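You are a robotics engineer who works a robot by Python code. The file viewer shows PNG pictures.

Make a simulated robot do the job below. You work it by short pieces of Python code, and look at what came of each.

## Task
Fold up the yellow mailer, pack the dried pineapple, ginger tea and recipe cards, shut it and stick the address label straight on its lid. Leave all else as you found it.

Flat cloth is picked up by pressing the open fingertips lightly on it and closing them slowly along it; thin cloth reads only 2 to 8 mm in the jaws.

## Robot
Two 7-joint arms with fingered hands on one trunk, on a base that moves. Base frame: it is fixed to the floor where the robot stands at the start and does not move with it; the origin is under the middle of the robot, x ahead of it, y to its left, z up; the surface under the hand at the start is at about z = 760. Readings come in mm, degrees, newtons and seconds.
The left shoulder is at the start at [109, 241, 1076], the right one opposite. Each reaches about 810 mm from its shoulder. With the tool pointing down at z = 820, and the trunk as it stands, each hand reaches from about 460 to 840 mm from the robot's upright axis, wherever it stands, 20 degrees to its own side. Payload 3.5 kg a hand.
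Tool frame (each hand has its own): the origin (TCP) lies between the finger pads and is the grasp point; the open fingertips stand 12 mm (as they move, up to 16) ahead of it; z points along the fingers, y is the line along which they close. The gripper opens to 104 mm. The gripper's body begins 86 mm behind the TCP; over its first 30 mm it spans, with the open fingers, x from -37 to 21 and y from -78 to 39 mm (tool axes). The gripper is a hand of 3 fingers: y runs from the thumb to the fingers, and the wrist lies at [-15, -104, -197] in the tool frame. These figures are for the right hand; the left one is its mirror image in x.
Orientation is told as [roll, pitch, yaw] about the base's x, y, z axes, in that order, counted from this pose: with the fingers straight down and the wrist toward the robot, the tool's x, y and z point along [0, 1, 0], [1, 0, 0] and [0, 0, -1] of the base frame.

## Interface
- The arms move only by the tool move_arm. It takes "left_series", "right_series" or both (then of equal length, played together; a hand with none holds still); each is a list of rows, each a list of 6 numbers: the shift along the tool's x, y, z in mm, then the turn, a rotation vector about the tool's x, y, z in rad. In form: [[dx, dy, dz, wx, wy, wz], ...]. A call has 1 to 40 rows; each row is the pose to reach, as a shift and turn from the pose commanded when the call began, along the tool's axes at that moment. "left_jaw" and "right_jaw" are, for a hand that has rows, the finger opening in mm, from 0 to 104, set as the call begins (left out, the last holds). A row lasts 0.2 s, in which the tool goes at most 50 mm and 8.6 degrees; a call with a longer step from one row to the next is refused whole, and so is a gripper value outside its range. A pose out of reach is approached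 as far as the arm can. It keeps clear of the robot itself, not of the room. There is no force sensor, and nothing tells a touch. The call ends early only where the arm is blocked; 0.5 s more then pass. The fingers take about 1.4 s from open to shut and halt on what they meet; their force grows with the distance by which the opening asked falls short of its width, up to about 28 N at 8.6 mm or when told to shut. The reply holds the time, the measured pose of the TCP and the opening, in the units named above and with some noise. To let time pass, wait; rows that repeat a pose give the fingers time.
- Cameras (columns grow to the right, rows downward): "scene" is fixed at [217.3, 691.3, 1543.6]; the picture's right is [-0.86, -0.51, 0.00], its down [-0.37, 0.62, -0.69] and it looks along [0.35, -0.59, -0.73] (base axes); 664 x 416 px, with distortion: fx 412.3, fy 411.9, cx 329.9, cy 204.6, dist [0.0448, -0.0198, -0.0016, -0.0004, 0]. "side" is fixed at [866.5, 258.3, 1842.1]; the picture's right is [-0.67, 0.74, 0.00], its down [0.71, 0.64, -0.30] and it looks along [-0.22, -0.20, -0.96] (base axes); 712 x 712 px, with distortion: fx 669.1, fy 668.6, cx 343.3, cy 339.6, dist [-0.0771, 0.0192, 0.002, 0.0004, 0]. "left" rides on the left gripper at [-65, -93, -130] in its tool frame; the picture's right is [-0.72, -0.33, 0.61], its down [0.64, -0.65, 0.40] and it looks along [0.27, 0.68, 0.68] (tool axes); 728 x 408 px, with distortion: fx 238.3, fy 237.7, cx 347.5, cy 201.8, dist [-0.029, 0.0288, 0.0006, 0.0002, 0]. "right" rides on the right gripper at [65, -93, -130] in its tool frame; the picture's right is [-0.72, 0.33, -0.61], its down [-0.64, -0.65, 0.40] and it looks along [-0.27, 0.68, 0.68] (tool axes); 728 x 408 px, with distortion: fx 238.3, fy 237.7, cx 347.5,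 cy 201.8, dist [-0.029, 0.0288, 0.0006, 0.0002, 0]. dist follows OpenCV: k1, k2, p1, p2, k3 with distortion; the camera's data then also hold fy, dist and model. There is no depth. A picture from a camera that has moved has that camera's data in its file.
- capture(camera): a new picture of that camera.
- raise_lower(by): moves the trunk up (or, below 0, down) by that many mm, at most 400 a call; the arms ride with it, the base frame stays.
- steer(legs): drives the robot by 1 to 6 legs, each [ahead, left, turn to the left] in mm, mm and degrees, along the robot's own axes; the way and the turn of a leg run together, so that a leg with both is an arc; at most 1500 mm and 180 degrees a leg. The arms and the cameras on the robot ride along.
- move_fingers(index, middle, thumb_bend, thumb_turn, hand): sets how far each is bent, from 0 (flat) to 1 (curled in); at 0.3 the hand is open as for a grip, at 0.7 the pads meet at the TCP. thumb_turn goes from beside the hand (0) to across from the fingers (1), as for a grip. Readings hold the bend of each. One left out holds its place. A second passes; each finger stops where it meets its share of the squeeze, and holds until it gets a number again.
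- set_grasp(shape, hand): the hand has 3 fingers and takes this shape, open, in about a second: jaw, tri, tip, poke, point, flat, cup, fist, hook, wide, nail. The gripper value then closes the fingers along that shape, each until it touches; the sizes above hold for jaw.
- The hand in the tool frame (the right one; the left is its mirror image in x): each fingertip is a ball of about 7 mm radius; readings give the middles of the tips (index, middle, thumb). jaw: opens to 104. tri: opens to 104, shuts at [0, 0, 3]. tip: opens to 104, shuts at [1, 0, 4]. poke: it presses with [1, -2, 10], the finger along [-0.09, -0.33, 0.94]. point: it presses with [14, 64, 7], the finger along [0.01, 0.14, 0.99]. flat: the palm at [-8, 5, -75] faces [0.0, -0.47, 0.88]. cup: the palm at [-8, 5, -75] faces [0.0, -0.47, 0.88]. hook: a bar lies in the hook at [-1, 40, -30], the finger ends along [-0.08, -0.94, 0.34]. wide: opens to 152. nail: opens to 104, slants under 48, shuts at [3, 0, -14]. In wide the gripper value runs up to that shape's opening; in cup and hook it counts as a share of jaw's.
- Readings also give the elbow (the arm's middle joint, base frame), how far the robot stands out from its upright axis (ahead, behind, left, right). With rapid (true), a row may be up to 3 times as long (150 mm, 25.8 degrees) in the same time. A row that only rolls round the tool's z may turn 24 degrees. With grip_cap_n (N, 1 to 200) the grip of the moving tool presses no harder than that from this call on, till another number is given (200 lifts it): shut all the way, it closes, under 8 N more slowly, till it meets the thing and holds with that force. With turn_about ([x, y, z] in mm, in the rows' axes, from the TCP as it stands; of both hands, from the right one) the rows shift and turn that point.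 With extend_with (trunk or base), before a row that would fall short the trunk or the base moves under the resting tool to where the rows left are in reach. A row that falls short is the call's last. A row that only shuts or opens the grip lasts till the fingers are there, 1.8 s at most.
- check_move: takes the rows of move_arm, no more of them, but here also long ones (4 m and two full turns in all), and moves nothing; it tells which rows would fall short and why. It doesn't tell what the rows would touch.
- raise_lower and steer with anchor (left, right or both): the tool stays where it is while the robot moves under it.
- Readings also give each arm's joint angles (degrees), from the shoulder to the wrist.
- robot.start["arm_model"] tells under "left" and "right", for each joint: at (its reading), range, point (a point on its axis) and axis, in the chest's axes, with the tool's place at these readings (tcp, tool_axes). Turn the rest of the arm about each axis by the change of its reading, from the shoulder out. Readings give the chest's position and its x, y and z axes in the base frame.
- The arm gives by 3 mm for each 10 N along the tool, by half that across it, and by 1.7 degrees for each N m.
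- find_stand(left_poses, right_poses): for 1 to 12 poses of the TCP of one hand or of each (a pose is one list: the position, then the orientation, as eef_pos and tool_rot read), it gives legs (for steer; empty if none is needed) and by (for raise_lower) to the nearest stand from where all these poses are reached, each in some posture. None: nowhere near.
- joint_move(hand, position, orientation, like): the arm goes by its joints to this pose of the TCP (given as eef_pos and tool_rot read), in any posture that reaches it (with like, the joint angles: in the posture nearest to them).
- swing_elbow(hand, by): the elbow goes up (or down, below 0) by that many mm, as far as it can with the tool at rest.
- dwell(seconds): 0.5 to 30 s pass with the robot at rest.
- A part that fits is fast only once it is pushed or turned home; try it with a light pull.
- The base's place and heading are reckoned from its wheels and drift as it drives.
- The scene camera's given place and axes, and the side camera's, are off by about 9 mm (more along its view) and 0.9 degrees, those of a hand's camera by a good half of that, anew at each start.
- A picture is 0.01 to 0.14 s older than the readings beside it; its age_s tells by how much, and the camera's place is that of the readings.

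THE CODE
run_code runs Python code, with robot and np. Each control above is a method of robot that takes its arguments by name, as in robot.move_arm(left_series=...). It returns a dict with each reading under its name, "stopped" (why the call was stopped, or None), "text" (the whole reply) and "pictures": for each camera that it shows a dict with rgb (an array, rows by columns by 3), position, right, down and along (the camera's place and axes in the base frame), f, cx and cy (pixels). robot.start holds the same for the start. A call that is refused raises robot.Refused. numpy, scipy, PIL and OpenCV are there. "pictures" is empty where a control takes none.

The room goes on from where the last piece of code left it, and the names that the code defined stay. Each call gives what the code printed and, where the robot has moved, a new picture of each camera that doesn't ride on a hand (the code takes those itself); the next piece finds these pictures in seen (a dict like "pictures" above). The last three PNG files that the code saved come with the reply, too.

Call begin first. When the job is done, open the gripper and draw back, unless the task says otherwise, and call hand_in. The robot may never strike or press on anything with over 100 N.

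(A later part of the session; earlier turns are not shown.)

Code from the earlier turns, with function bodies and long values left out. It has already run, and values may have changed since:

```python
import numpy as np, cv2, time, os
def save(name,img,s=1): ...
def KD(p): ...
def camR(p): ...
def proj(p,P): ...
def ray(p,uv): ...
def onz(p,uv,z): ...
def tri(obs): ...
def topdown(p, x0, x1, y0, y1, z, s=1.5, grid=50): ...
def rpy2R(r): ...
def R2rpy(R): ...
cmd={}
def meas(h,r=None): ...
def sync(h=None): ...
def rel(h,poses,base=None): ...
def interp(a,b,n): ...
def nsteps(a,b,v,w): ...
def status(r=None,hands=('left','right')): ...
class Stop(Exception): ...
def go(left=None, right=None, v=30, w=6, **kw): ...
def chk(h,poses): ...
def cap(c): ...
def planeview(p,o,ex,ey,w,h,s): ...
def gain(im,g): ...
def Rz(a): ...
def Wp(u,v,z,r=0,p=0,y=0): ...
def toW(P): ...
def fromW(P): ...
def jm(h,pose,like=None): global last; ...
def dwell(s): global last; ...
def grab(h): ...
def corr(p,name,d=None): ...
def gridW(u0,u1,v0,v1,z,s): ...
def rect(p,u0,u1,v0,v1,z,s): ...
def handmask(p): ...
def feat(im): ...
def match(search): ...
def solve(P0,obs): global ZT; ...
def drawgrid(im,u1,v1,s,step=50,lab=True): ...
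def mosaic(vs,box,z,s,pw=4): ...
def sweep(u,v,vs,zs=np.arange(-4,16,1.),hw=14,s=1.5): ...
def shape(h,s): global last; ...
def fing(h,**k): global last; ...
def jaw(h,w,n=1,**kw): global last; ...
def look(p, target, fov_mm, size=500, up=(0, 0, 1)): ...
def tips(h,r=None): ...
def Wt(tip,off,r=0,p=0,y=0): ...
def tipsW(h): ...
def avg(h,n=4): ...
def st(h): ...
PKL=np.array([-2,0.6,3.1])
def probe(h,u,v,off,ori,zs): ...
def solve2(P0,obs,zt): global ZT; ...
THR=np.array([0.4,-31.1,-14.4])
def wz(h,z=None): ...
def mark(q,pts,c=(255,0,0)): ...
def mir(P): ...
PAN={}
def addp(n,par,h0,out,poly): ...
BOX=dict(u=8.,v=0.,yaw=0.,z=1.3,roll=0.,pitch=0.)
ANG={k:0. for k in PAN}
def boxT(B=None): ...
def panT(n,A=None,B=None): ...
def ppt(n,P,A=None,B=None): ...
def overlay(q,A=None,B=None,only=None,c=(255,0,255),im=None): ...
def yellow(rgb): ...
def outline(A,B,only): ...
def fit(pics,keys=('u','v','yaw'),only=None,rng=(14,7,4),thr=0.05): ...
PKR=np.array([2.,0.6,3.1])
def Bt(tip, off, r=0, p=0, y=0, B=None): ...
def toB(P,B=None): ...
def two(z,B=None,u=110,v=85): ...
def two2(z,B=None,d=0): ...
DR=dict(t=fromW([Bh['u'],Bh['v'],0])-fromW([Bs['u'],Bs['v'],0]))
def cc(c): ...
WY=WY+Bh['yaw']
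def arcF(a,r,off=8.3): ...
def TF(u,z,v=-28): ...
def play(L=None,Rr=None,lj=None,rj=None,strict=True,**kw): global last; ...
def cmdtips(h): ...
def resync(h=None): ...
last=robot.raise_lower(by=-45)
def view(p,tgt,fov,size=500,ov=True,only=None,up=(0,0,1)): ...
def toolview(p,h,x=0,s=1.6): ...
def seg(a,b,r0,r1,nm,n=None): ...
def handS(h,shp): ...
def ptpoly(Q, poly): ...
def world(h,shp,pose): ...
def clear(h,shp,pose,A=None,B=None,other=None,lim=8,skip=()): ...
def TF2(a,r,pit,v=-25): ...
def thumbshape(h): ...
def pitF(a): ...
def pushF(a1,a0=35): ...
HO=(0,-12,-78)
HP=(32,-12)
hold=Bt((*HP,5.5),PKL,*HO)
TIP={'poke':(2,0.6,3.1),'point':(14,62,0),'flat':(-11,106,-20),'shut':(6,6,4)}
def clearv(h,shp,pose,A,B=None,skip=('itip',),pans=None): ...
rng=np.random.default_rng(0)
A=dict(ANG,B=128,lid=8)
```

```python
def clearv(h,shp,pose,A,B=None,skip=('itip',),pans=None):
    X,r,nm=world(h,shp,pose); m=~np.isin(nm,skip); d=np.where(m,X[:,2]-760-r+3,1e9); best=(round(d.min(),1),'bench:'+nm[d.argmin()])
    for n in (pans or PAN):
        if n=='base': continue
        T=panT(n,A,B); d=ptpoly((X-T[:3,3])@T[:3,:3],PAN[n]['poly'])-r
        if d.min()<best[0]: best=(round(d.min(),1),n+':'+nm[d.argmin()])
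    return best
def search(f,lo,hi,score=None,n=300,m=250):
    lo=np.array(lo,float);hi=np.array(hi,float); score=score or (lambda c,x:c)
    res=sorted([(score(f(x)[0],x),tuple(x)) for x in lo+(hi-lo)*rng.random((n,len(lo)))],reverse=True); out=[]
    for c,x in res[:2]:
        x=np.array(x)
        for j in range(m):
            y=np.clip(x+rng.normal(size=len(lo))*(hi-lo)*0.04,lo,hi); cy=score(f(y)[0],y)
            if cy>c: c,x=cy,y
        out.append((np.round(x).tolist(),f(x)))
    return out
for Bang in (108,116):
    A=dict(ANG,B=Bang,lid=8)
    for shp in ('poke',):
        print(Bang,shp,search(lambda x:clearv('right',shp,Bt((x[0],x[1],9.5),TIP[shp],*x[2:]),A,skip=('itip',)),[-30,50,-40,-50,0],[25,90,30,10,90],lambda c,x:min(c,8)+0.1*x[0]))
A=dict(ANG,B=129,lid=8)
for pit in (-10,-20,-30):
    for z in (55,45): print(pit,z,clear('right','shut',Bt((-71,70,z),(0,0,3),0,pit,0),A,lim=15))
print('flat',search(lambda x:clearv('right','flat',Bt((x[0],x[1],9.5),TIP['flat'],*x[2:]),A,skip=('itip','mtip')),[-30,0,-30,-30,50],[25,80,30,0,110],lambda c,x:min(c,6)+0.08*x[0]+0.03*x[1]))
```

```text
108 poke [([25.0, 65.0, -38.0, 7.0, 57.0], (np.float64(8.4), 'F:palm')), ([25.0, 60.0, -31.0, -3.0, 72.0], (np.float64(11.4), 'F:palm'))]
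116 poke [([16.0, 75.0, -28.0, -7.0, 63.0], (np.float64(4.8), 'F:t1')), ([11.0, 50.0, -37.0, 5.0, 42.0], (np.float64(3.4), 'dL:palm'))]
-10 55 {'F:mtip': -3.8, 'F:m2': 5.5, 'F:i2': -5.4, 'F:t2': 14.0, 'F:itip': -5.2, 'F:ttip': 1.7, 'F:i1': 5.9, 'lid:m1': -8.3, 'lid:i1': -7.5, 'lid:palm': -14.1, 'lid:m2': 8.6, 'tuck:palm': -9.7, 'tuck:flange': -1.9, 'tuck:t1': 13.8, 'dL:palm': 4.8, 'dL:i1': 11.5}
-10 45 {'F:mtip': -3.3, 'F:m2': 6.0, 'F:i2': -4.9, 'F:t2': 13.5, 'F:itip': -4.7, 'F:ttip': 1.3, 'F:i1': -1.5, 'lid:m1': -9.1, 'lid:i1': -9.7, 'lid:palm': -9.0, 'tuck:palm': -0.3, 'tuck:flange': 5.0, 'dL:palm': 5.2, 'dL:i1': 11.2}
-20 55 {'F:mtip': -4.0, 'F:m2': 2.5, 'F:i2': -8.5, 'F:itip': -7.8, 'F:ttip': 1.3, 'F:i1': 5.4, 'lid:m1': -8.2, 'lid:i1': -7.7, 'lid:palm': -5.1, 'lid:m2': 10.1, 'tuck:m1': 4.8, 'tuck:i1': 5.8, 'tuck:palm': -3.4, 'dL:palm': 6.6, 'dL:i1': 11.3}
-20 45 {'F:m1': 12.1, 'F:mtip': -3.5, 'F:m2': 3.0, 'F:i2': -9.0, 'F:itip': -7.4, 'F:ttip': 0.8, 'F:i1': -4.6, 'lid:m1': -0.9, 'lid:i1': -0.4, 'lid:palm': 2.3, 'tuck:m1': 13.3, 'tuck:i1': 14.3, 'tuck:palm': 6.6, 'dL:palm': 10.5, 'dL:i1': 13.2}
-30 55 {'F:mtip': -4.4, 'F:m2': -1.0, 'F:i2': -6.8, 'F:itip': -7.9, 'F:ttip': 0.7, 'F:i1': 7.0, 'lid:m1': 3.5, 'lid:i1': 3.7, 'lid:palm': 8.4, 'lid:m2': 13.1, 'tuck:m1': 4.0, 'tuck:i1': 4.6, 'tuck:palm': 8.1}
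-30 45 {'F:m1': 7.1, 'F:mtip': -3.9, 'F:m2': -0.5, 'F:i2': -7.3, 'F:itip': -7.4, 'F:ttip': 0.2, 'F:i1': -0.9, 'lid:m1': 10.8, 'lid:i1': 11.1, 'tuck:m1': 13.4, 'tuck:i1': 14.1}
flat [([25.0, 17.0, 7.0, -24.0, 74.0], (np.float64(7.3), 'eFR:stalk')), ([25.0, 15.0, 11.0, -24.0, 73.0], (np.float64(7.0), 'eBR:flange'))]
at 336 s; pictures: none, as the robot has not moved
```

```python
print(toW([*last['robot x, y, heading'][:2],0]))
go(left=Wp(-20,260,240,0,-10,-45),right=Wp(-20,-230,240,0,-10,45),v=30)
last=robot.raise_lower(by=-55); 
last=robot.steer(legs=[[170,0,0]]); dwell(0.6); resync(); status(); print(toW([*last['robot x, y, heading'][:2],0]),last['robot x, y, heading'],last['stands out'])
shape('right','jaw'); shape('left','flat')
def reg(hv,only=None):
    sd=cc('side'); fit([sd],only=only); Bs=dict(BOX); fit(hv,only=only); Bh=dict(BOX)
    d=fromW([Bh['u'],Bh['v'],0])-fromW([Bs['u'],Bs['v'],0]); DR['t']=DR['t']+d; print('drift',np.round(d,1),'yaw',round(Bh['yaw']-Bs['yaw'],2))
hv=[]
for a,b in [((60,240,170,0,0,-50),(60,-240,170,0,0,50)),((120,220,170,0,0,-70),(120,-220,170,0,0,70))]:
    go(left=Wp(*a),right=Wp(*b),v=30,w=7); dwell(0.8); hv+=[cc('left'),cc('right')]
FLAT=[n for n in PAN if n not in('F','eFL','eFR')]
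reg(hv,FLAT); status()
save('a.png',np.hstack([overlay(hv[2]),overlay(hv[3])]))
```

```text
[-598.94734414   -2.38080602 -760.        ]
left [671.0, 614.0, 944.4] [0.1, -10.4, -56.1] w 0.1 err [ 1.  -0.5  0.5] 0.0 q [62.7, 48.5, -20.3, 103.2, 78.2, -81.6, -12.2]
right [578.3, 133.2, 944.8] [0.0, -10.0, 34.0] w 34.9 err [ 1.2 -0.2 -0.2] 0.0 q [64.0, 44.6, -22.0, 105.8, 73.9, -83.2, -7.1]
t 341.5 stopped None
[-424.06345008   -1.98889138 -760.        ] [54.1, 465.5, -10.7] [619.0, 240.0, 536.0, 522.0]
fit {'u': 20.2, 'v': -2.3, 'yaw': 5.6} n [189] med px 0.53
fit {'u': 22.3, 'v': -1.6, 'yaw': 5.9} n [135, 139, 136, 152] med px 0.76
drift [2.2 0.3 0. ] yaw 0.26
left [632.3, 582.1, 930.2] [-0.2, 0.0, -80.7] w 0.1 err [2.  1.5 0.2] 0.3 q [71.5, 41.7, -29.2, 97.3, 86.4, -95.5, -28.1]
right [547.9, 148.5, 928.9] [0.0, 0.1, 59.1] w 98.1 err [ 0.8  0.  -1.1] 0.1 q [70.7, 41.3, -28.2, 98.0, 85.6, -96.1, -27.7]
t 348.2 stopped None
at 348 s; pictures: scene, side, a.png
```

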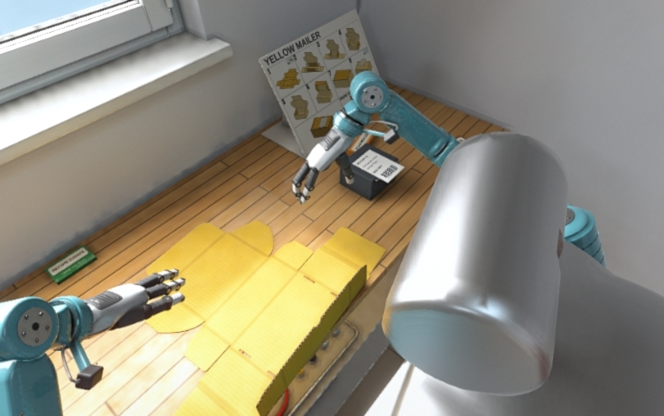

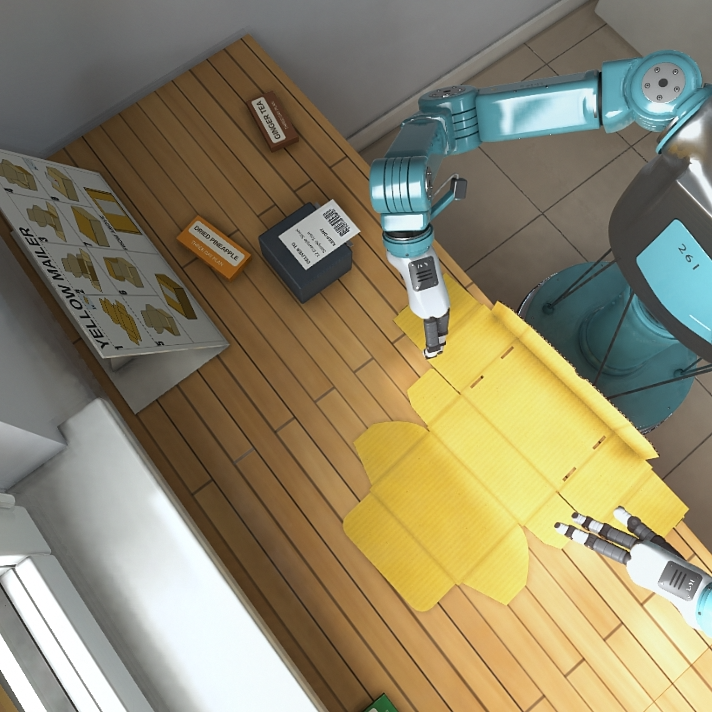

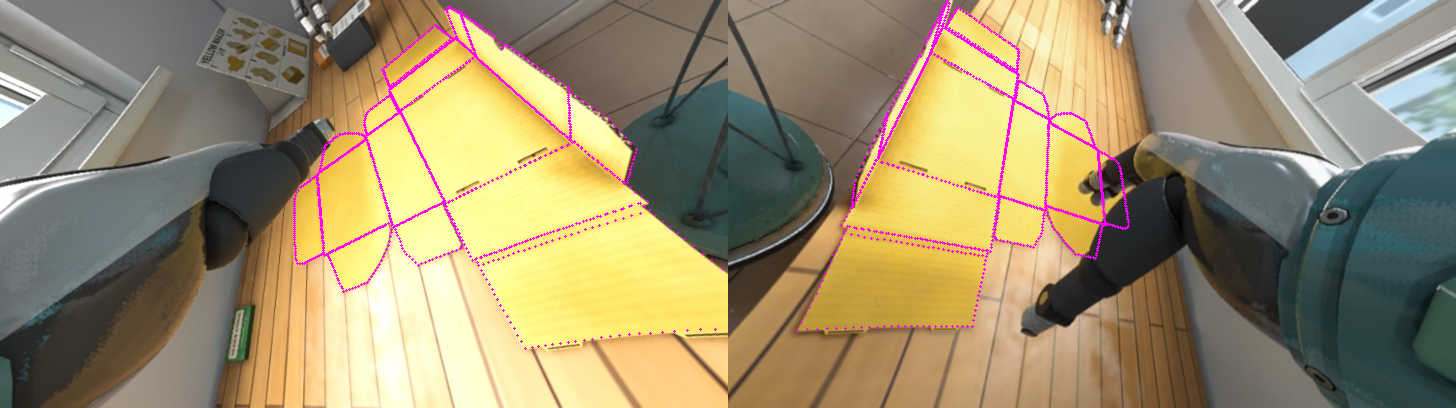

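```python
FLI={'left':np.array([-11,96,-25.]),'right':np.array([11,96,-25.])}
def BT(pose,B0,B1):
    T=boxT(B1)@np.linalg.inv(boxT(B0)); return (T[:3,:3]@pose[0]+T[:3,3],T[:3,:3]@pose[1])
PIN=np.array([0,0,3.])
g=Bt((-68.5,-12,56),PIN,0,4,0); gup=Bt((-68.5,-12,115),PIN,0,4,0)
Bt0=dict(BOX,u=35,v=0,yaw=0)
def tilted(B,a):
    r=np.radians(a); return dict(B,pitch=a,u=B['u']+362*(1-np.cos(r)),z=1.3+362*np.sin(r))
print(chk('right',[Wp(0,-120,180,0,4,25),gup,g,BT(g,BOX,Bt0),BT(g,BOX,tilted(Bt0,17))])[:250])
def LF(u,v,z,pit=-24,yaw=-88,roll=0,B=None): return Bt((u,v,z),FLI['left'],roll,pit,yaw,B or Bt0)
print(chk('left',[LF(178,220,80),LF(178,220,14),LF(178,80,14),LF(160,70,55,-30),LF(110,70,100,-35),LF(10,70,85,-35)])[:250])
print(clear('left','flat',LF(178,80,14),ANG,tilted(Bt0,17)))
```

```text
every row is in reach
right fingertips at the last pose, as now bent (base frame): [[525.0, 371.0, 919.0], [521.0, 354.0, 918.0], [416.0, 385.0, 963.0]]
left hand would fall short: row 1, 2, 3 (row 1: the arm is stretched; short by 30.0 mm and 4.0 degrees; another posture of the arm reaches the last pose; with extend_with the robot looks for a place from which the rows are in reach)
left fingertips a
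{'dL:m1': 2.1, 'dL:palm': 1.6, 'bench:mtip': 6.5, 'bench:itip': 7.0}
at 348 s; pictures: scene, side
```

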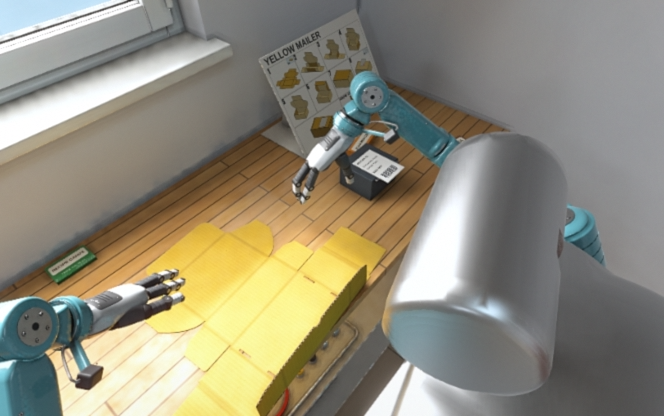

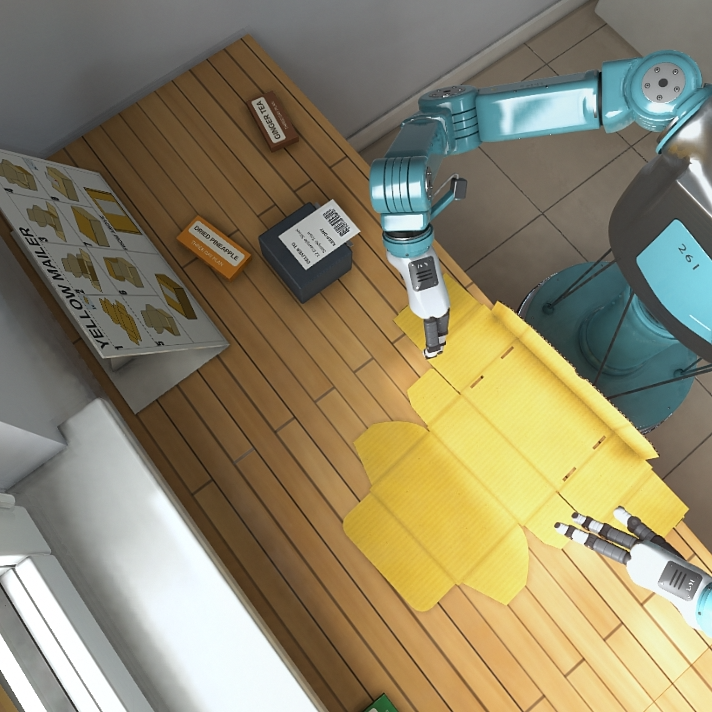

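```python
print(chk('left',[LF(178,205,100,yaw=-72),LF(178,205,14,yaw=-72),LF(178,80,14,yaw=-76),LF(160,70,55,-30,-82),LF(110,70,100,-35),LF(10,70,85,-35)])[:150])
go(left=LF(150,260,150,yaw=-65),right=Wp(0,-120,180,0,4,25),rj=45,v=30)
go(right=[gup],v=25); dwell(0.8); go(right=g,v=12); st('right')
p=cc('left'); i1=view(p,(-50,-12,60),220)
jaw('right',0,grip_cap_n=18); dwell(1.5); st('right')
go(right=BT(g,BOX,Bt0),v=5,w=1.5); BOX.update(Bt0); st('right')
sd=cc('side'); fit([sd],only=FLAT)
p=cc('left'); save('a.png',np.hstack([i1,view(p,(-40,-12,60),220)]))
```

```text
every row is in reach
left fingertips at the last pose, as now bent (base frame): [[528.0, 448.0, 840.0], [548.0, 433.0, 846.0], [507.0, 497.0, 841.0]
right tips [[-15.6, -11.6, 52.5], [-12.4, -28.6, 52.3], [-73.8, -23.6, 57.9]] err [ 0.8 -0.  -0.4] 0.4 loc [[5.9, 29.2, 4.0], [-11.4, 30.5, 4.1], [0.2, -30.2, 2.9]] w 44.6
right tips [[-39.8, -14.8, 54.7], [-37.5, -32.6, 55.2], [-51.3, -21.3, 55.2]] err [ 1.1  0.1 -0.3] 0.4 loc [[5.2, 4.4, 3.7], [-12.8, 4.7, 3.1], [-0.1, -7.8, 4.1]] w 0.0
right tips [[-31.5, -5.8, 53.8], [-29.6, -23.7, 55.1], [-42.4, -12.1, 55.9]] err [-0.8  1.1 -0.5] 0.1 loc [[5.1, 2.9, 4.5], [-12.8, 4.7, 3.1], [-1.2, -8.2, 3.2]] w 0.0
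fit {'u': 29.8, 'v': 4.2, 'yaw': 4.4} n [227] med px 0.38
at 359 s; pictures: scene, side, a.png
```

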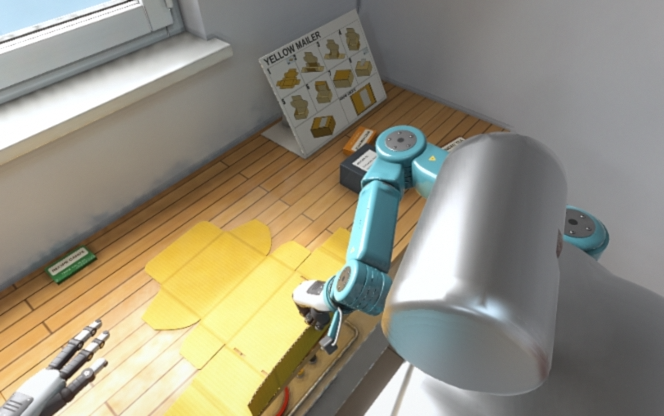

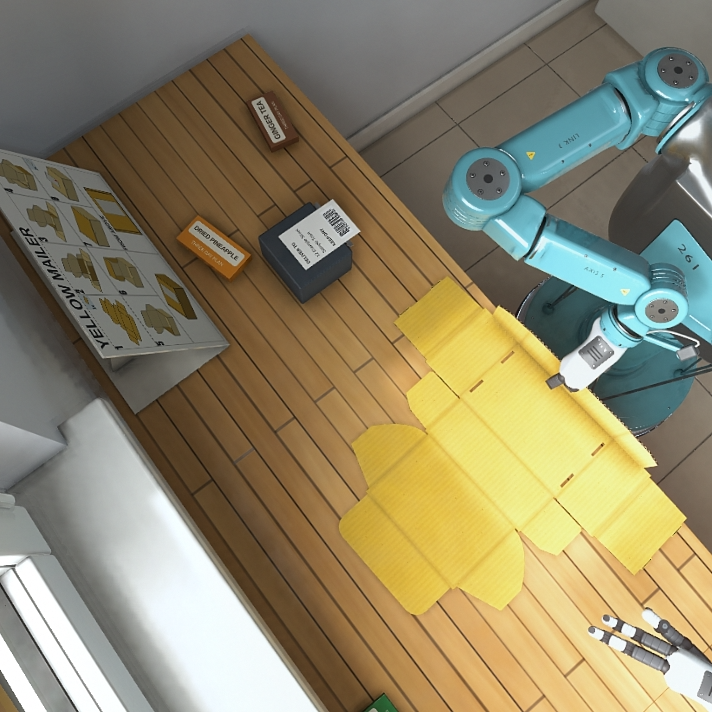

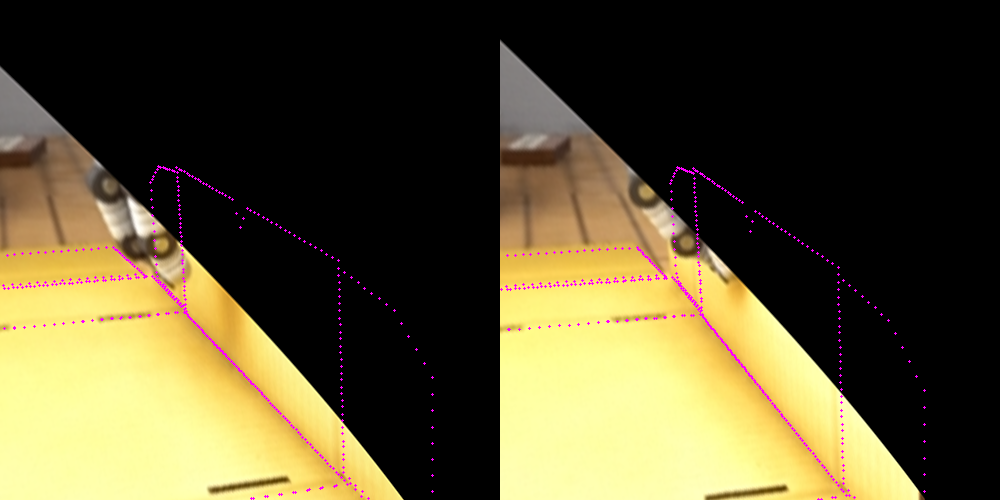

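```python
B0=dict(BOX); g0=cmd['right']
def tilted(B,a):
    r=np.radians(a); d=362*(1-np.cos(r)); y=np.radians(B['yaw'])
    return dict(B,pitch=a,u=B['u']+d*np.cos(y),v=B['v']+d*np.sin(y),z=1.3+362*np.sin(r))
go(left=LF(178,240,70,yaw=-70,B=B0),v=25)
go(right=[BT(g0,B0,tilted(B0,a)) for a in (3,6,9,12,15,18)],v=10); dwell(0.8); st('right')
BOX.update(tilted(B0,18)); sd=cc('side'); p=cc('left')
fit([sd,p],keys=('u','v','yaw','z','pitch','roll','B','lid','tuck'),only=FLAT,rng=(25,14,7,4))
save('a.png',np.hstack([overlay(p),view(sd,(100,0,40),700,408,up=Rz(WY)@[1,0,0])]))
print([np.round(toB(ppt(n,[x]),B0)[0]).tolist() for n,x in (('lid',(178,99,0)),('dL',(200,163,0)),('dL',(250,171,0)),('eBL',(133,174,0)),('tuck',(362,75,0)),('tuck',(362,-75,0)))])
```

```text
right tips [[8.1, -4.6, 183.4], [9.8, -20.0, 183.2], [-3.1, -10.3, 188.3]] err [ 0.5 -0.1  0.4] 0.3 loc [[4.6, 4.0, 3.5], [-10.8, 5.7, 3.3], [-1.2, -8.2, 3.2]] w 0.0
fit {'u': 49.4, 'v': 6.2, 'yaw': 4.0, 'z': 117.5, 'pitch': 27.6, 'roll': -1.2, 'B': 13.9, 'lid': -0.7, 'tuck': -4.5} n [181, 52] med px 0.3
[[186.0, 99.0, 57.0], [207.0, 163.0, 50.0], [256.0, 171.0, 38.0], [142.0, 174.0, 67.0], [363.0, 74.0, 6.0], [363.0, -76.0, 9.0]]
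at 365 s; pictures: scene, side, a.png
```

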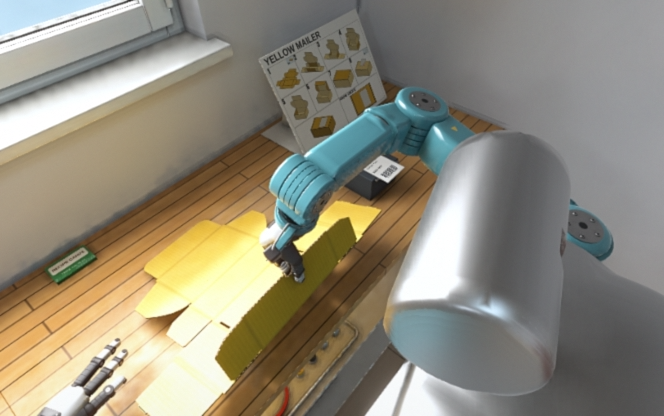

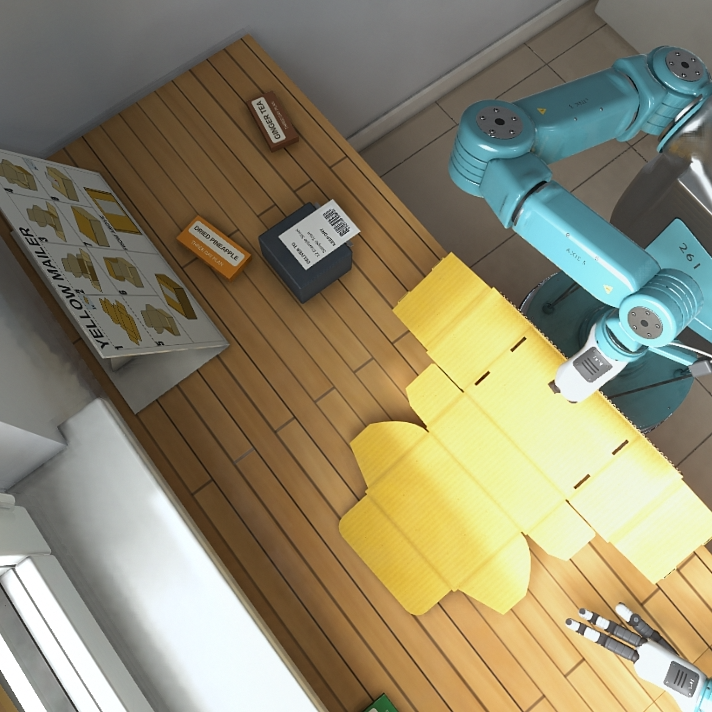

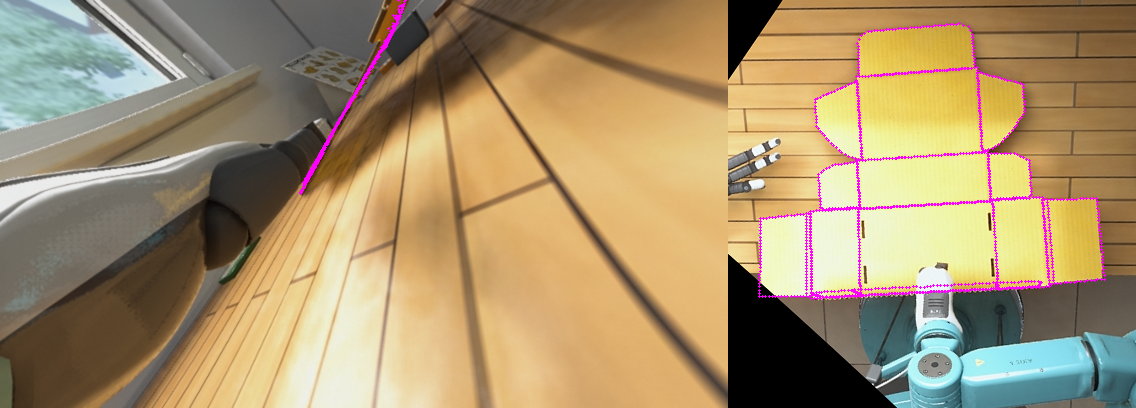

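```python
pl=[LF(180,215,14,yaw=-72,B=B0),LF(180,150,14,yaw=-76,B=B0),LF(180,110,14,yaw=-80,B=B0),LF(180,75,14,yaw=-83,B=B0)]
for q_ in pl: print(clear('left','flat',q_,lim=10))
print('lowered',clear('left','flat',pl[-1],dict(ANG,B=12,lid=0,tuck=0),B0,lim=10))
c=chk('left',pl); print(c[:200])
if c.startswith('every'):
    go(left=pl,v=12); st('left')
    sd=cc('side'); p=cc('left'); p2=cc('right')
    save('a.png',np.hstack([p['rgb'],view(sd,(100,50,40),500,408,up=Rz(WY)@[1,0,0])]))
```

```text
{'bench:mtip': 6.5, 'bench:itip': 7.0}
{'bench:mtip': 6.5, 'bench:itip': 7.0}
{'bench:mtip': 6.5, 'bench:itip': 7.0}
{'dL:m1': 4.8, 'dL:palm': 4.5, 'bench:mtip': 6.5, 'bench:itip': 7.0}
lowered {'B:ttip': -0.8, 'lid:m1': 1.2, 'lid:mtip': -1.1, 'lid:m2': -7.2, 'lid:i2': -8.8, 'lid:itip': -3.9, 'lid:ttip': 8.5, 'lid:i1': 1.6, 'eBL:t2': -5.0, 'eBL:ttip': -7.6, 'eBL:t1': 6.9, 'dL:m1': -7.9, 'dL:palm': 1.0, 'dL:m2': -9.2, 'dL:i2': -7.3, 'dL:t2': 9.4, 'dL:itip': 6.2, 'dL:ttip': -0.3, 'dL:i1': -5.6, 'bench:mtip': 6.5, 'bench:itip': 7.0}
every row is in reach
left fingertips at the last pose, as now bent (base frame): [[688.0, 442.0, 769.0], [710.0, 429.0, 773.0], [659.0, 485.0, 778.0]]
left tips [[203.1, 93.3, 10.1], [226.5, 85.9, 12.3], [165.7, 130.7, 17.9]] err [-0.5 -0.2 -0. ] 0.3 loc [[-10.5, 93.8, -21.9], [11.0, 105.5, -19.1], [-39.9, 56.8, -46.7]] w 0.1
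at 370 s; pictures: scene, side, a.png
```

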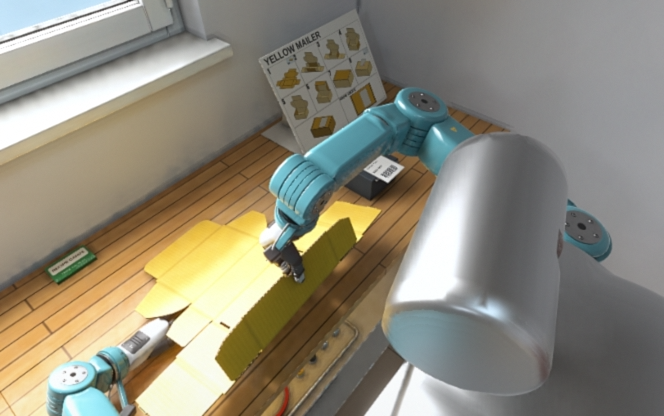

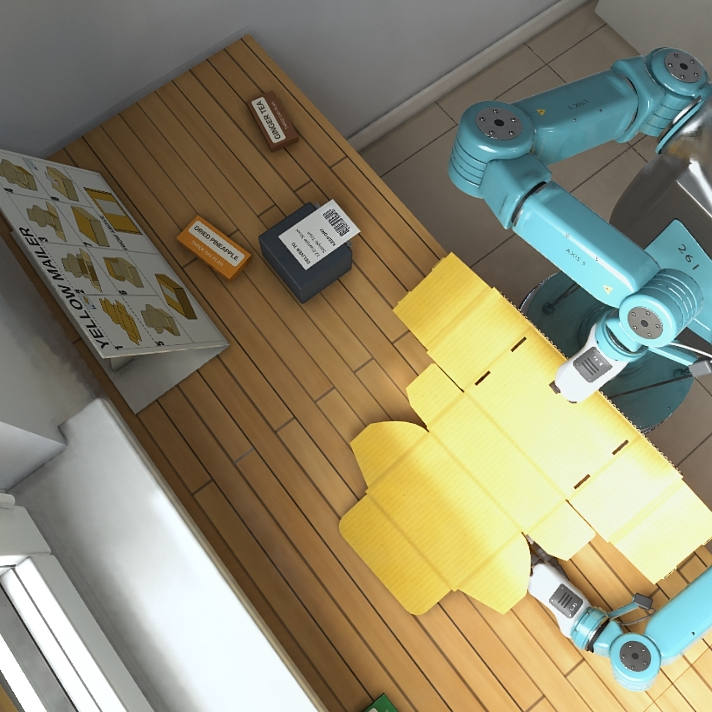

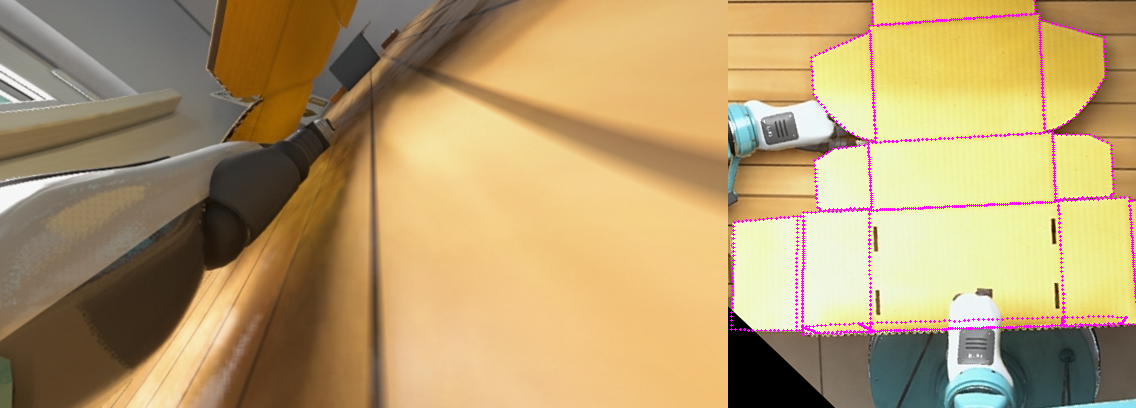

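```python
def frontpiv(B,a):
    r=np.radians(a); d=-71+71*np.cos(r); y=np.radians(B['yaw'])
    return dict(B,pitch=-a,u=B['u']+d*np.cos(y),v=B['v']+d*np.sin(y),z=1.3+71*np.sin(r))
go(left=LF(178,70,34,-29,-85,B=B0),v=8)
gl=BT(g0,B0,frontpiv(B0,6)); gl=(gl[0]+[0,0,1.5],g0[1])
go(right=[BT(g0,B0,tilted(B0,a)) for a in (15,12,9,6,3)]+[gl],v=8); dwell(0.5); st('right'); st('left')
jaw('right',45); dwell(1.2)
go(right=[(gl[0]+[0,0,70],gl[1]),Wp(0,-170,190,0,-5,50)],v=20)
shape('right','flat')
BOX.update(frontpiv(B0,8)); ANG.update(B=0,lid=0,tuck=0); sd=cc('side'); p=cc('right')
fit([sd,p],keys=('u','v','yaw','z','pitch','roll','B','lid','tuck'),only=FLAT,rng=(20,12,7,4))
save('a.png',np.hstack([overlay(p),view(sd,(100,0,40),700,408,up=Rz(WY)@[1,0,0])]))
```

```text
right tips [[-35.2, -6.5, 57.7], [-34.1, -22.1, 58.0], [-47.2, -11.5, 59.6]] err [0.5 1.4 0.6] 0.4 loc [[4.6, 4.0, 3.5], [-11.0, 4.9, 3.2], [-0.4, -8.2, 2.5]] w 0.0
left tips [[202.1, 88.6, 27.4], [224.8, 80.6, 33.8], [166.0, 127.6, 34.8]] err [-0.   0.5  0.8] 0.1 loc [[-10.8, 92.1, -18.6], [10.3, 105.3, -18.5], [-39.9, 56.8, -46.7]] w 0.1
fit {'u': 25.0, 'v': -0.3, 'yaw': 3.3, 'z': 27.5, 'pitch': -5.0, 'roll': 3.2, 'B': 3.1, 'lid': 1.8, 'tuck': -2.7} n [227, 121] med px 0.37
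at 381 s; pictures: scene, side, a.png
```

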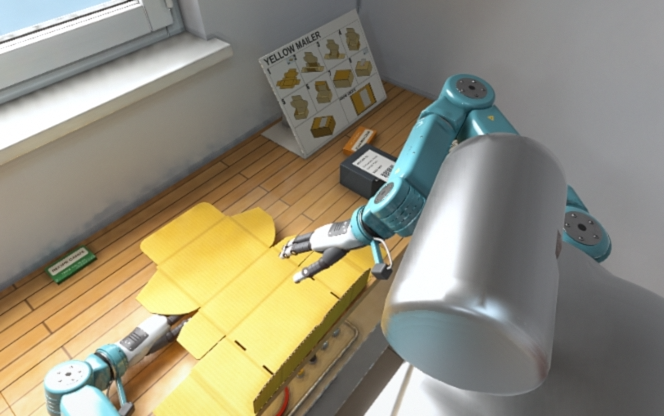

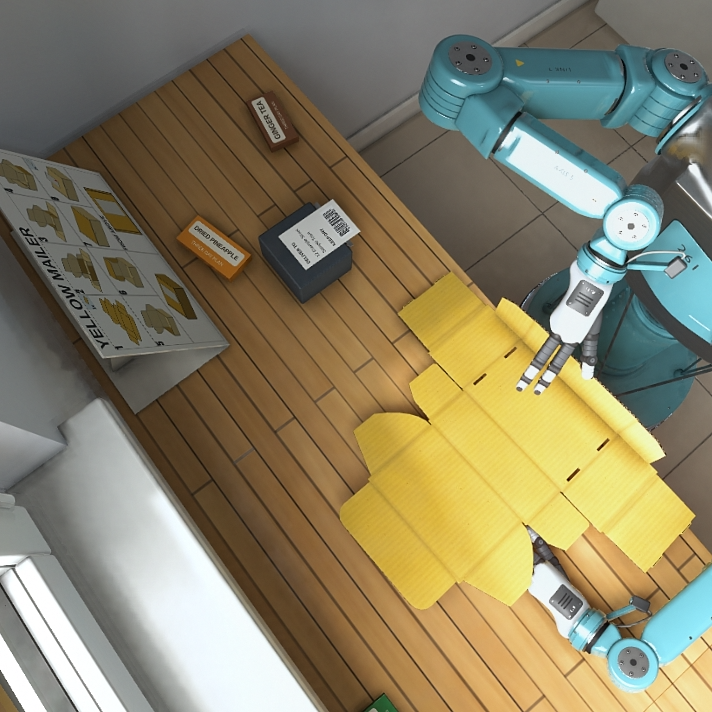

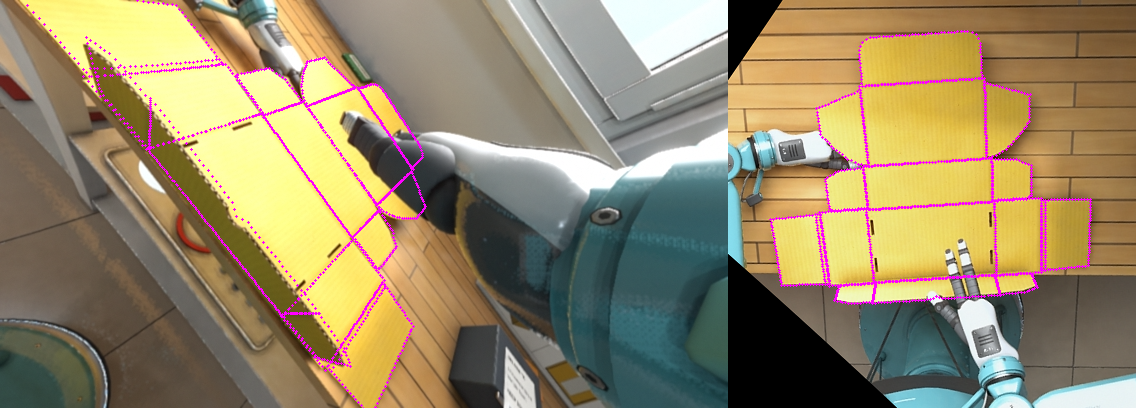

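```python
shape('right','poke')
B1=dict(u=25.,v=0.,yaw=3.3,z=1.3,roll=0.,pitch=0.)
A=dict(ANG,B=100,lid=8,tuck=0)
print(search(lambda x:clearv('right','poke',Bt((x[0],x[1],9.5),PKR,*x[2:],B=B1),A,B1),[0,55,-30,-40,10],[30,85,10,5,90],lambda c,x:min(c,10)+0.15*x[0]-0.15*abs(x[2])-0.1*abs(x[3]+15)+0.03*x[1],n=200,m=200))
def arcB(a,r,off=8.5):
    a=np.radians(a); return (71+r*np.cos(a)+off*np.sin(a),1.3+r*np.sin(a)-off*np.cos(a))
def LB(a,r=102,v=65,B=None,pit=None):
    u,z=arcB(a,r); pit=np.interp(a,[22,40,55],[-29,-37,-42]) if pit is None else pit
    return Bt((u,v,z+(3 if a<60 else 0)),FLI['left'],np.interp(a,[30,110],[0,0]),pit,np.interp(a,[22,60],[-86,-95]),B or BOX)
for a in (22,35,50,70,90,100,115,128):
    print(a,clear('left','flat',LB(a,B=B1),dict(ANG,B=a,lid=6,tuck=0),B1,lim=3))
print(chk('left',[LB(a,B=B1) for a in (22,35,50,70,90,110,128)])[:200])
```

```text
[([21.0, 78.0, -1.0, -21.0, 46.0], (np.float64(10.4), 'B:m1')), ([18.0, 75.0, -1.0, -17.0, 36.0], (np.float64(10.0), 'lid:m1'))]
22 {'B:ttip': -2.0, 'lid:m1': -4.2, 'lid:m2': -3.7, 'lid:i2': -8.4, 'lid:itip': -4.8, 'lid:i1': -6.9, 'eBL:t2': -2.3, 'eBL:ttip': -2.0, 'eBL:t1': 2.5, 'dL:m1': -9.7, 'dL:palm': -12.3, 'dL:m2': -3.8, 'dL:i2': -7.0, 'dL:ttip': 2.7, 'dL:i1': -7.5}
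35 {'B:ttip': -0.9, 'lid:itip': -2.8, 'lid:i1': -5.6, 'lid:i2': -5.3, 'eBL:t2': -4.6, 'eBL:ttip': -2.8, 'dL:palm': -2.1, 'dL:i1': -7.3, 'dL:ttip': 1.0, 'dL:i2': -6.1}
50 {'B:ttip': 0.3, 'lid:itip': -0.4, 'lid:i1': -0.0, 'lid:i2': -0.6, 'eBL:t2': -5.2, 'eBL:ttip': -3.1, 'dL:i1': -0.6, 'dL:ttip': -0.3, 'dL:i2': -0.1}
70 {'lid:itip': 2.5, 'lid:i2': 2.4, 'eBL:t2': -4.3, 'eBL:ttip': -0.0, 'eBL:t1': 1.8, 'dL:t2': 2.3, 'dL:ttip': 1.0}
90 {'lid:itip': 2.5, 'eBL:t2': 2.5, 'dL:t2': 2.2, 'dL:ttip': 2.9}
100 {'lid:itip': 2.5, 'dL:t2': 2.8}
115 {'lid:itip': 2.5}
128 {'lid:itip': 2.5, 'dL:t2': 2.8}
every row is in reach
left fingertips at the last pose, as now bent (base frame): [[519.0, 445.0, 844.0], [537.0, 430.0, 850.0], [500.0, 495.0, 837.0]]
at 382 s; pictures: scene, side
```

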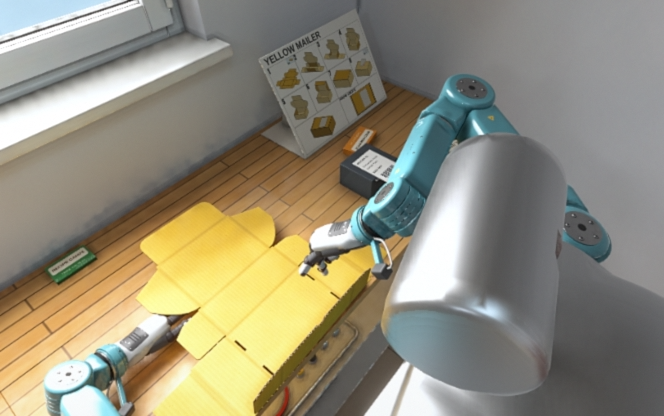

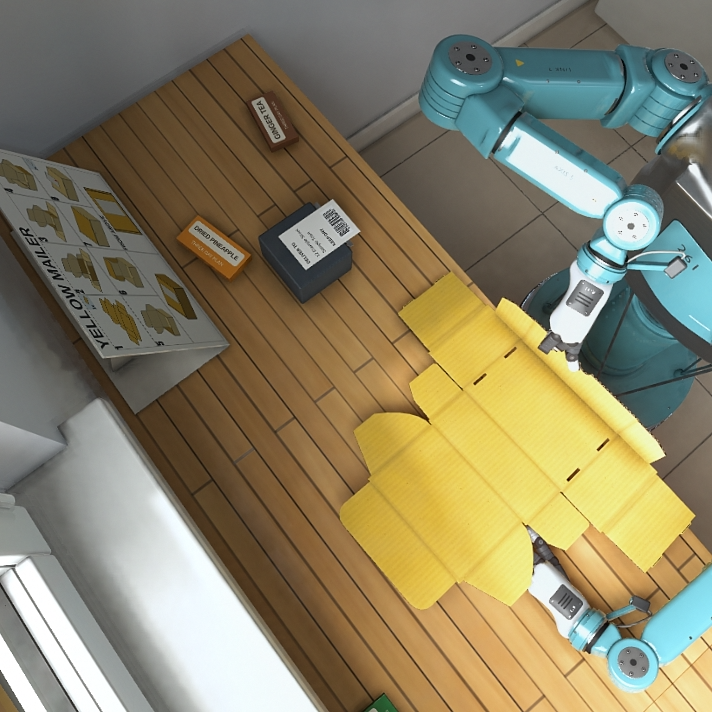

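```python
HR=(0,-21,46)
def hR(z,u=21,v=72,B=None): return Bt((u,v,z),PKR,*HR,B=B or B1)
print(chk('right',[hR(130),hR(6)])[:60])
go(right=[hR(130),hR(52)],v=25); go(right=hR(6),v=6); st('right'); st('left')
BOX.update(B1); ANG.update(B=22,lid=0,tuck=0); sd=cc('side')
BASEP=['base','SL','SR','TL','TR','IL','IR']; LIDP=['B','lid','tuck','dR','eBR']
fit([sd],only=BASEP); fit([sd],keys=('B','lid'),only=LIDP); i1=view(sd,(100,0,40),700,500,up=Rz(WY)@[1,0,0])
go(left=[LB(a) for a in range(25,51,5)],v=10); dwell(0.5); st('right'); st('left')
ANG.update(B=45,lid=3); sd=cc('side'); fit([sd],only=BASEP); fit([sd],keys=('B','lid'),only=LIDP,rng=(25,12,6,4))
p=cc('right')
save('a.png',np.hstack([i1,view(sd,(100,0,40),700,500,up=Rz(WY)@[1,0,0]),view(p,(110,80,60),300)]))
```

```text
every row is in reach
right fingertips at the last pose, as 
NOTE: stopped in row 3 (right hand): the arm was blocked; the commanded pose is now the measured one
Traceback (most recent call last):
  File "code47", line 5, in <module>
    go(right=[hR(130),hR(52)],v=25); go(right=hR(6),v=6); st('right'); st('left')
                                     ~~^^^^^^^^^^^^^^^^^
  File "code3", line 57, in go
    return play(L or None,Rr or None,**kw)
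  File "code28", line 21, in play
    if strict: raise Stop(last['stopped'] or extra)
               ^^^^^^^^^^^^^^^^^^^^^^^^^^^^^^^^^^^^
Stop: stopped in row 3 (right hand): the arm was blocked; the commanded pose is now the measured one
at 387 s; pictures: scene, side
```

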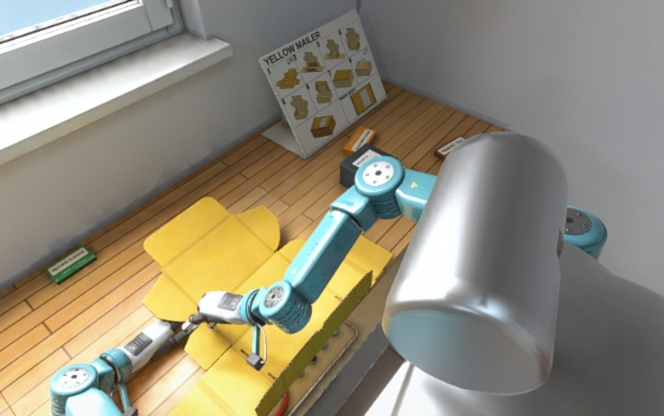

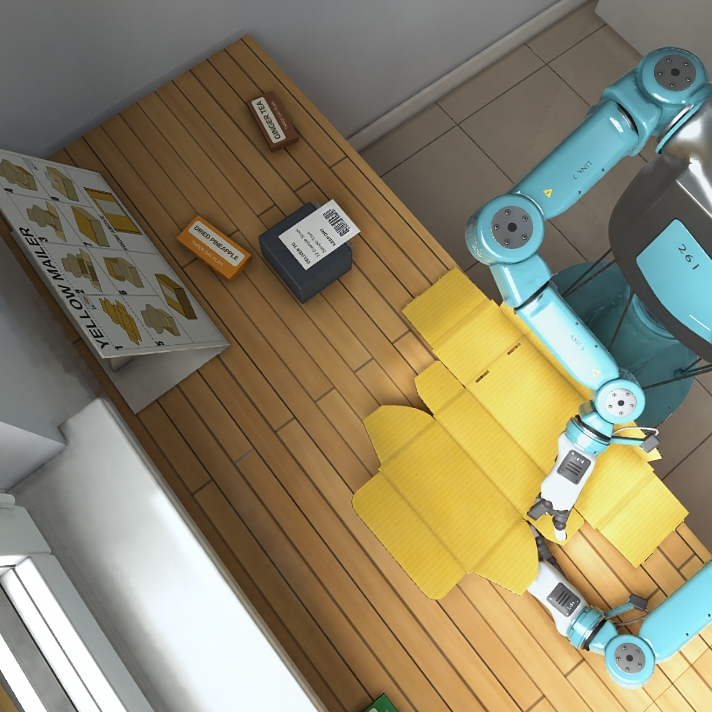

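```python
st('right'); st('left'); print(last['right_bend'],last['right_shape']); status()
print(toB(tips('right'),B1))
p=cc('right'); sd=cc('side'); sc=cc('scene')
save('a.png',np.hstack([p['rgb'],view(sc,(70,80,50),300,408,ov=False),view(sd,(70,80,50),300,408,ov=False,up=Rz(WY)@[1,0,0])]))
```

```text
right tips [[126.1, 116.5, 25.1], [113.7, 98.8, 70.6], [142.8, 157.1, 70.0]] err [0. 0. 0.] 0.0 loc [[2.8, -2.5, 2.1], [-8.6, -3.7, -47.0], [37.3, 39.2, -29.8]] w 0.1
left tips [[198.1, 88.6, 15.6], [221.9, 80.6, 9.1], [160.0, 128.9, 16.6]] err [ -1.9   4.9 -21.5] 3.0 loc [[-12.2, 99.4, -30.9], [9.8, 106.9, -19.4], [-43.0, 58.8, -52.9]] w 96.0
[0.72, 0.93, 0.0, 0.08] poke
left [697.6, 511.8, 704.1] [1.4, -26.3, -91.9] w 96.0 err [ -0.9   5.2 -21.5] 3.0 q [59.7, 19.6, -23.0, 42.3, 93.8, -78.2, -92.7]
right [618.8, 475.1, 787.8] [1.8, -19.4, 7.1] w 0.1 err [0. 0. 0.] 0.0 q [94.4, 2.7, -105.6, 96.1, 18.9, -71.0, 97.5]
t 386.9 stopped stopped in row 3 (right hand): the arm was blocked; the commanded pose is now the measured one
[[107.66717199 110.45597258  25.07276353]
 [ 94.20416937  93.5480293   70.62579871]
 [126.62035265 150.04479069  70.01998173]]
at 388 s; pictures: a.png
```

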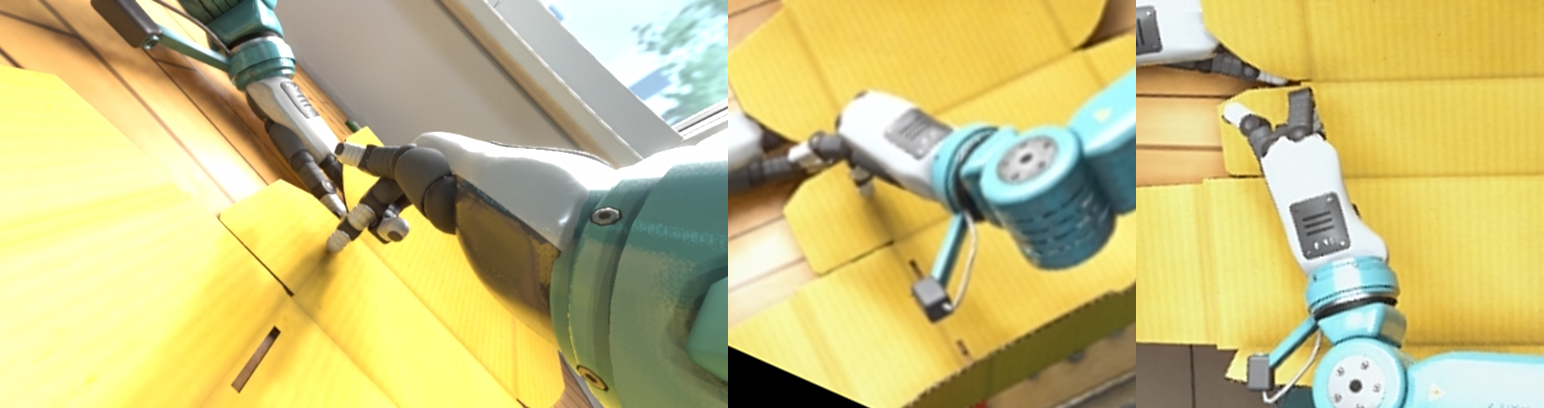

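```python
print(last['text'])
for h in ('left','right'): print(h,np.round(cmdtips(h)-tips(h),1).tolist())
```

```text
clock: 386.9
left_eef_pos: [697.6, 511.8, 704.1]
left_tool_rot: [1.4, -26.3, -91.9]
left_grip_width: 96.0
left_shape: flat
left_bend: [0.0, 0.0, 0.33, 0.0]
left_fingertips: [[-12.2, 99.4, -30.9], [9.8, 106.9, -19.4], [-43.0, 58.8, -52.9]]
left_joint angles: [59.7, 19.6, -23.0, 42.3, 93.8, -78.2, -92.7]
left_elbow: [447.2, 729.8, 892.1]
right_eef_pos: [618.8, 475.1, 787.8]
right_tool_rot: [1.8, -19.4, 7.1]
right_grip_width: 0.1
right_shape: poke
right_bend: [0.72, 0.93, 0.0, 0.08]
right_fingertips: [[2.8, -2.5, 2.1], [-8.6, -3.7, -47.0], [37.3, 39.2, -29.8]]
right_joint angles: [94.4, 2.7, -105.6, 96.1, 18.9, -71.0, 97.5]
right_elbow: [411.4, 168.1, 1015.1]
right joints allow a turn about the tool's z of: [80.0, -130.0]
trunk travel left (down, up): [-175.0, 579.0]
robot x, y, heading: [54.0, 465.6, -10.7]
stands out: [655.0, 240.0, 403.0, 301.0]
chest position: [143.2, 451.3, 1080.6]
chest axes: [[0.9514, -0.1809, -0.2493], [0.1867, 0.9824, -0.0003], [0.2449, -0.0463, 0.9684]]
stopped in row 3 (right hand): the arm was blocked; the commanded pose is now the measured one
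left [[0.8, 1.3, 1.4], [1.0, 2.6, 3.9], [1.6, 1.5, 0.4]]
right [[-5.8, -2.7, -5.1], [0.8, -2.8, -4.6], [-0.8, -1.5, -5.0]]
at 388 s; pictures: scene, side
```

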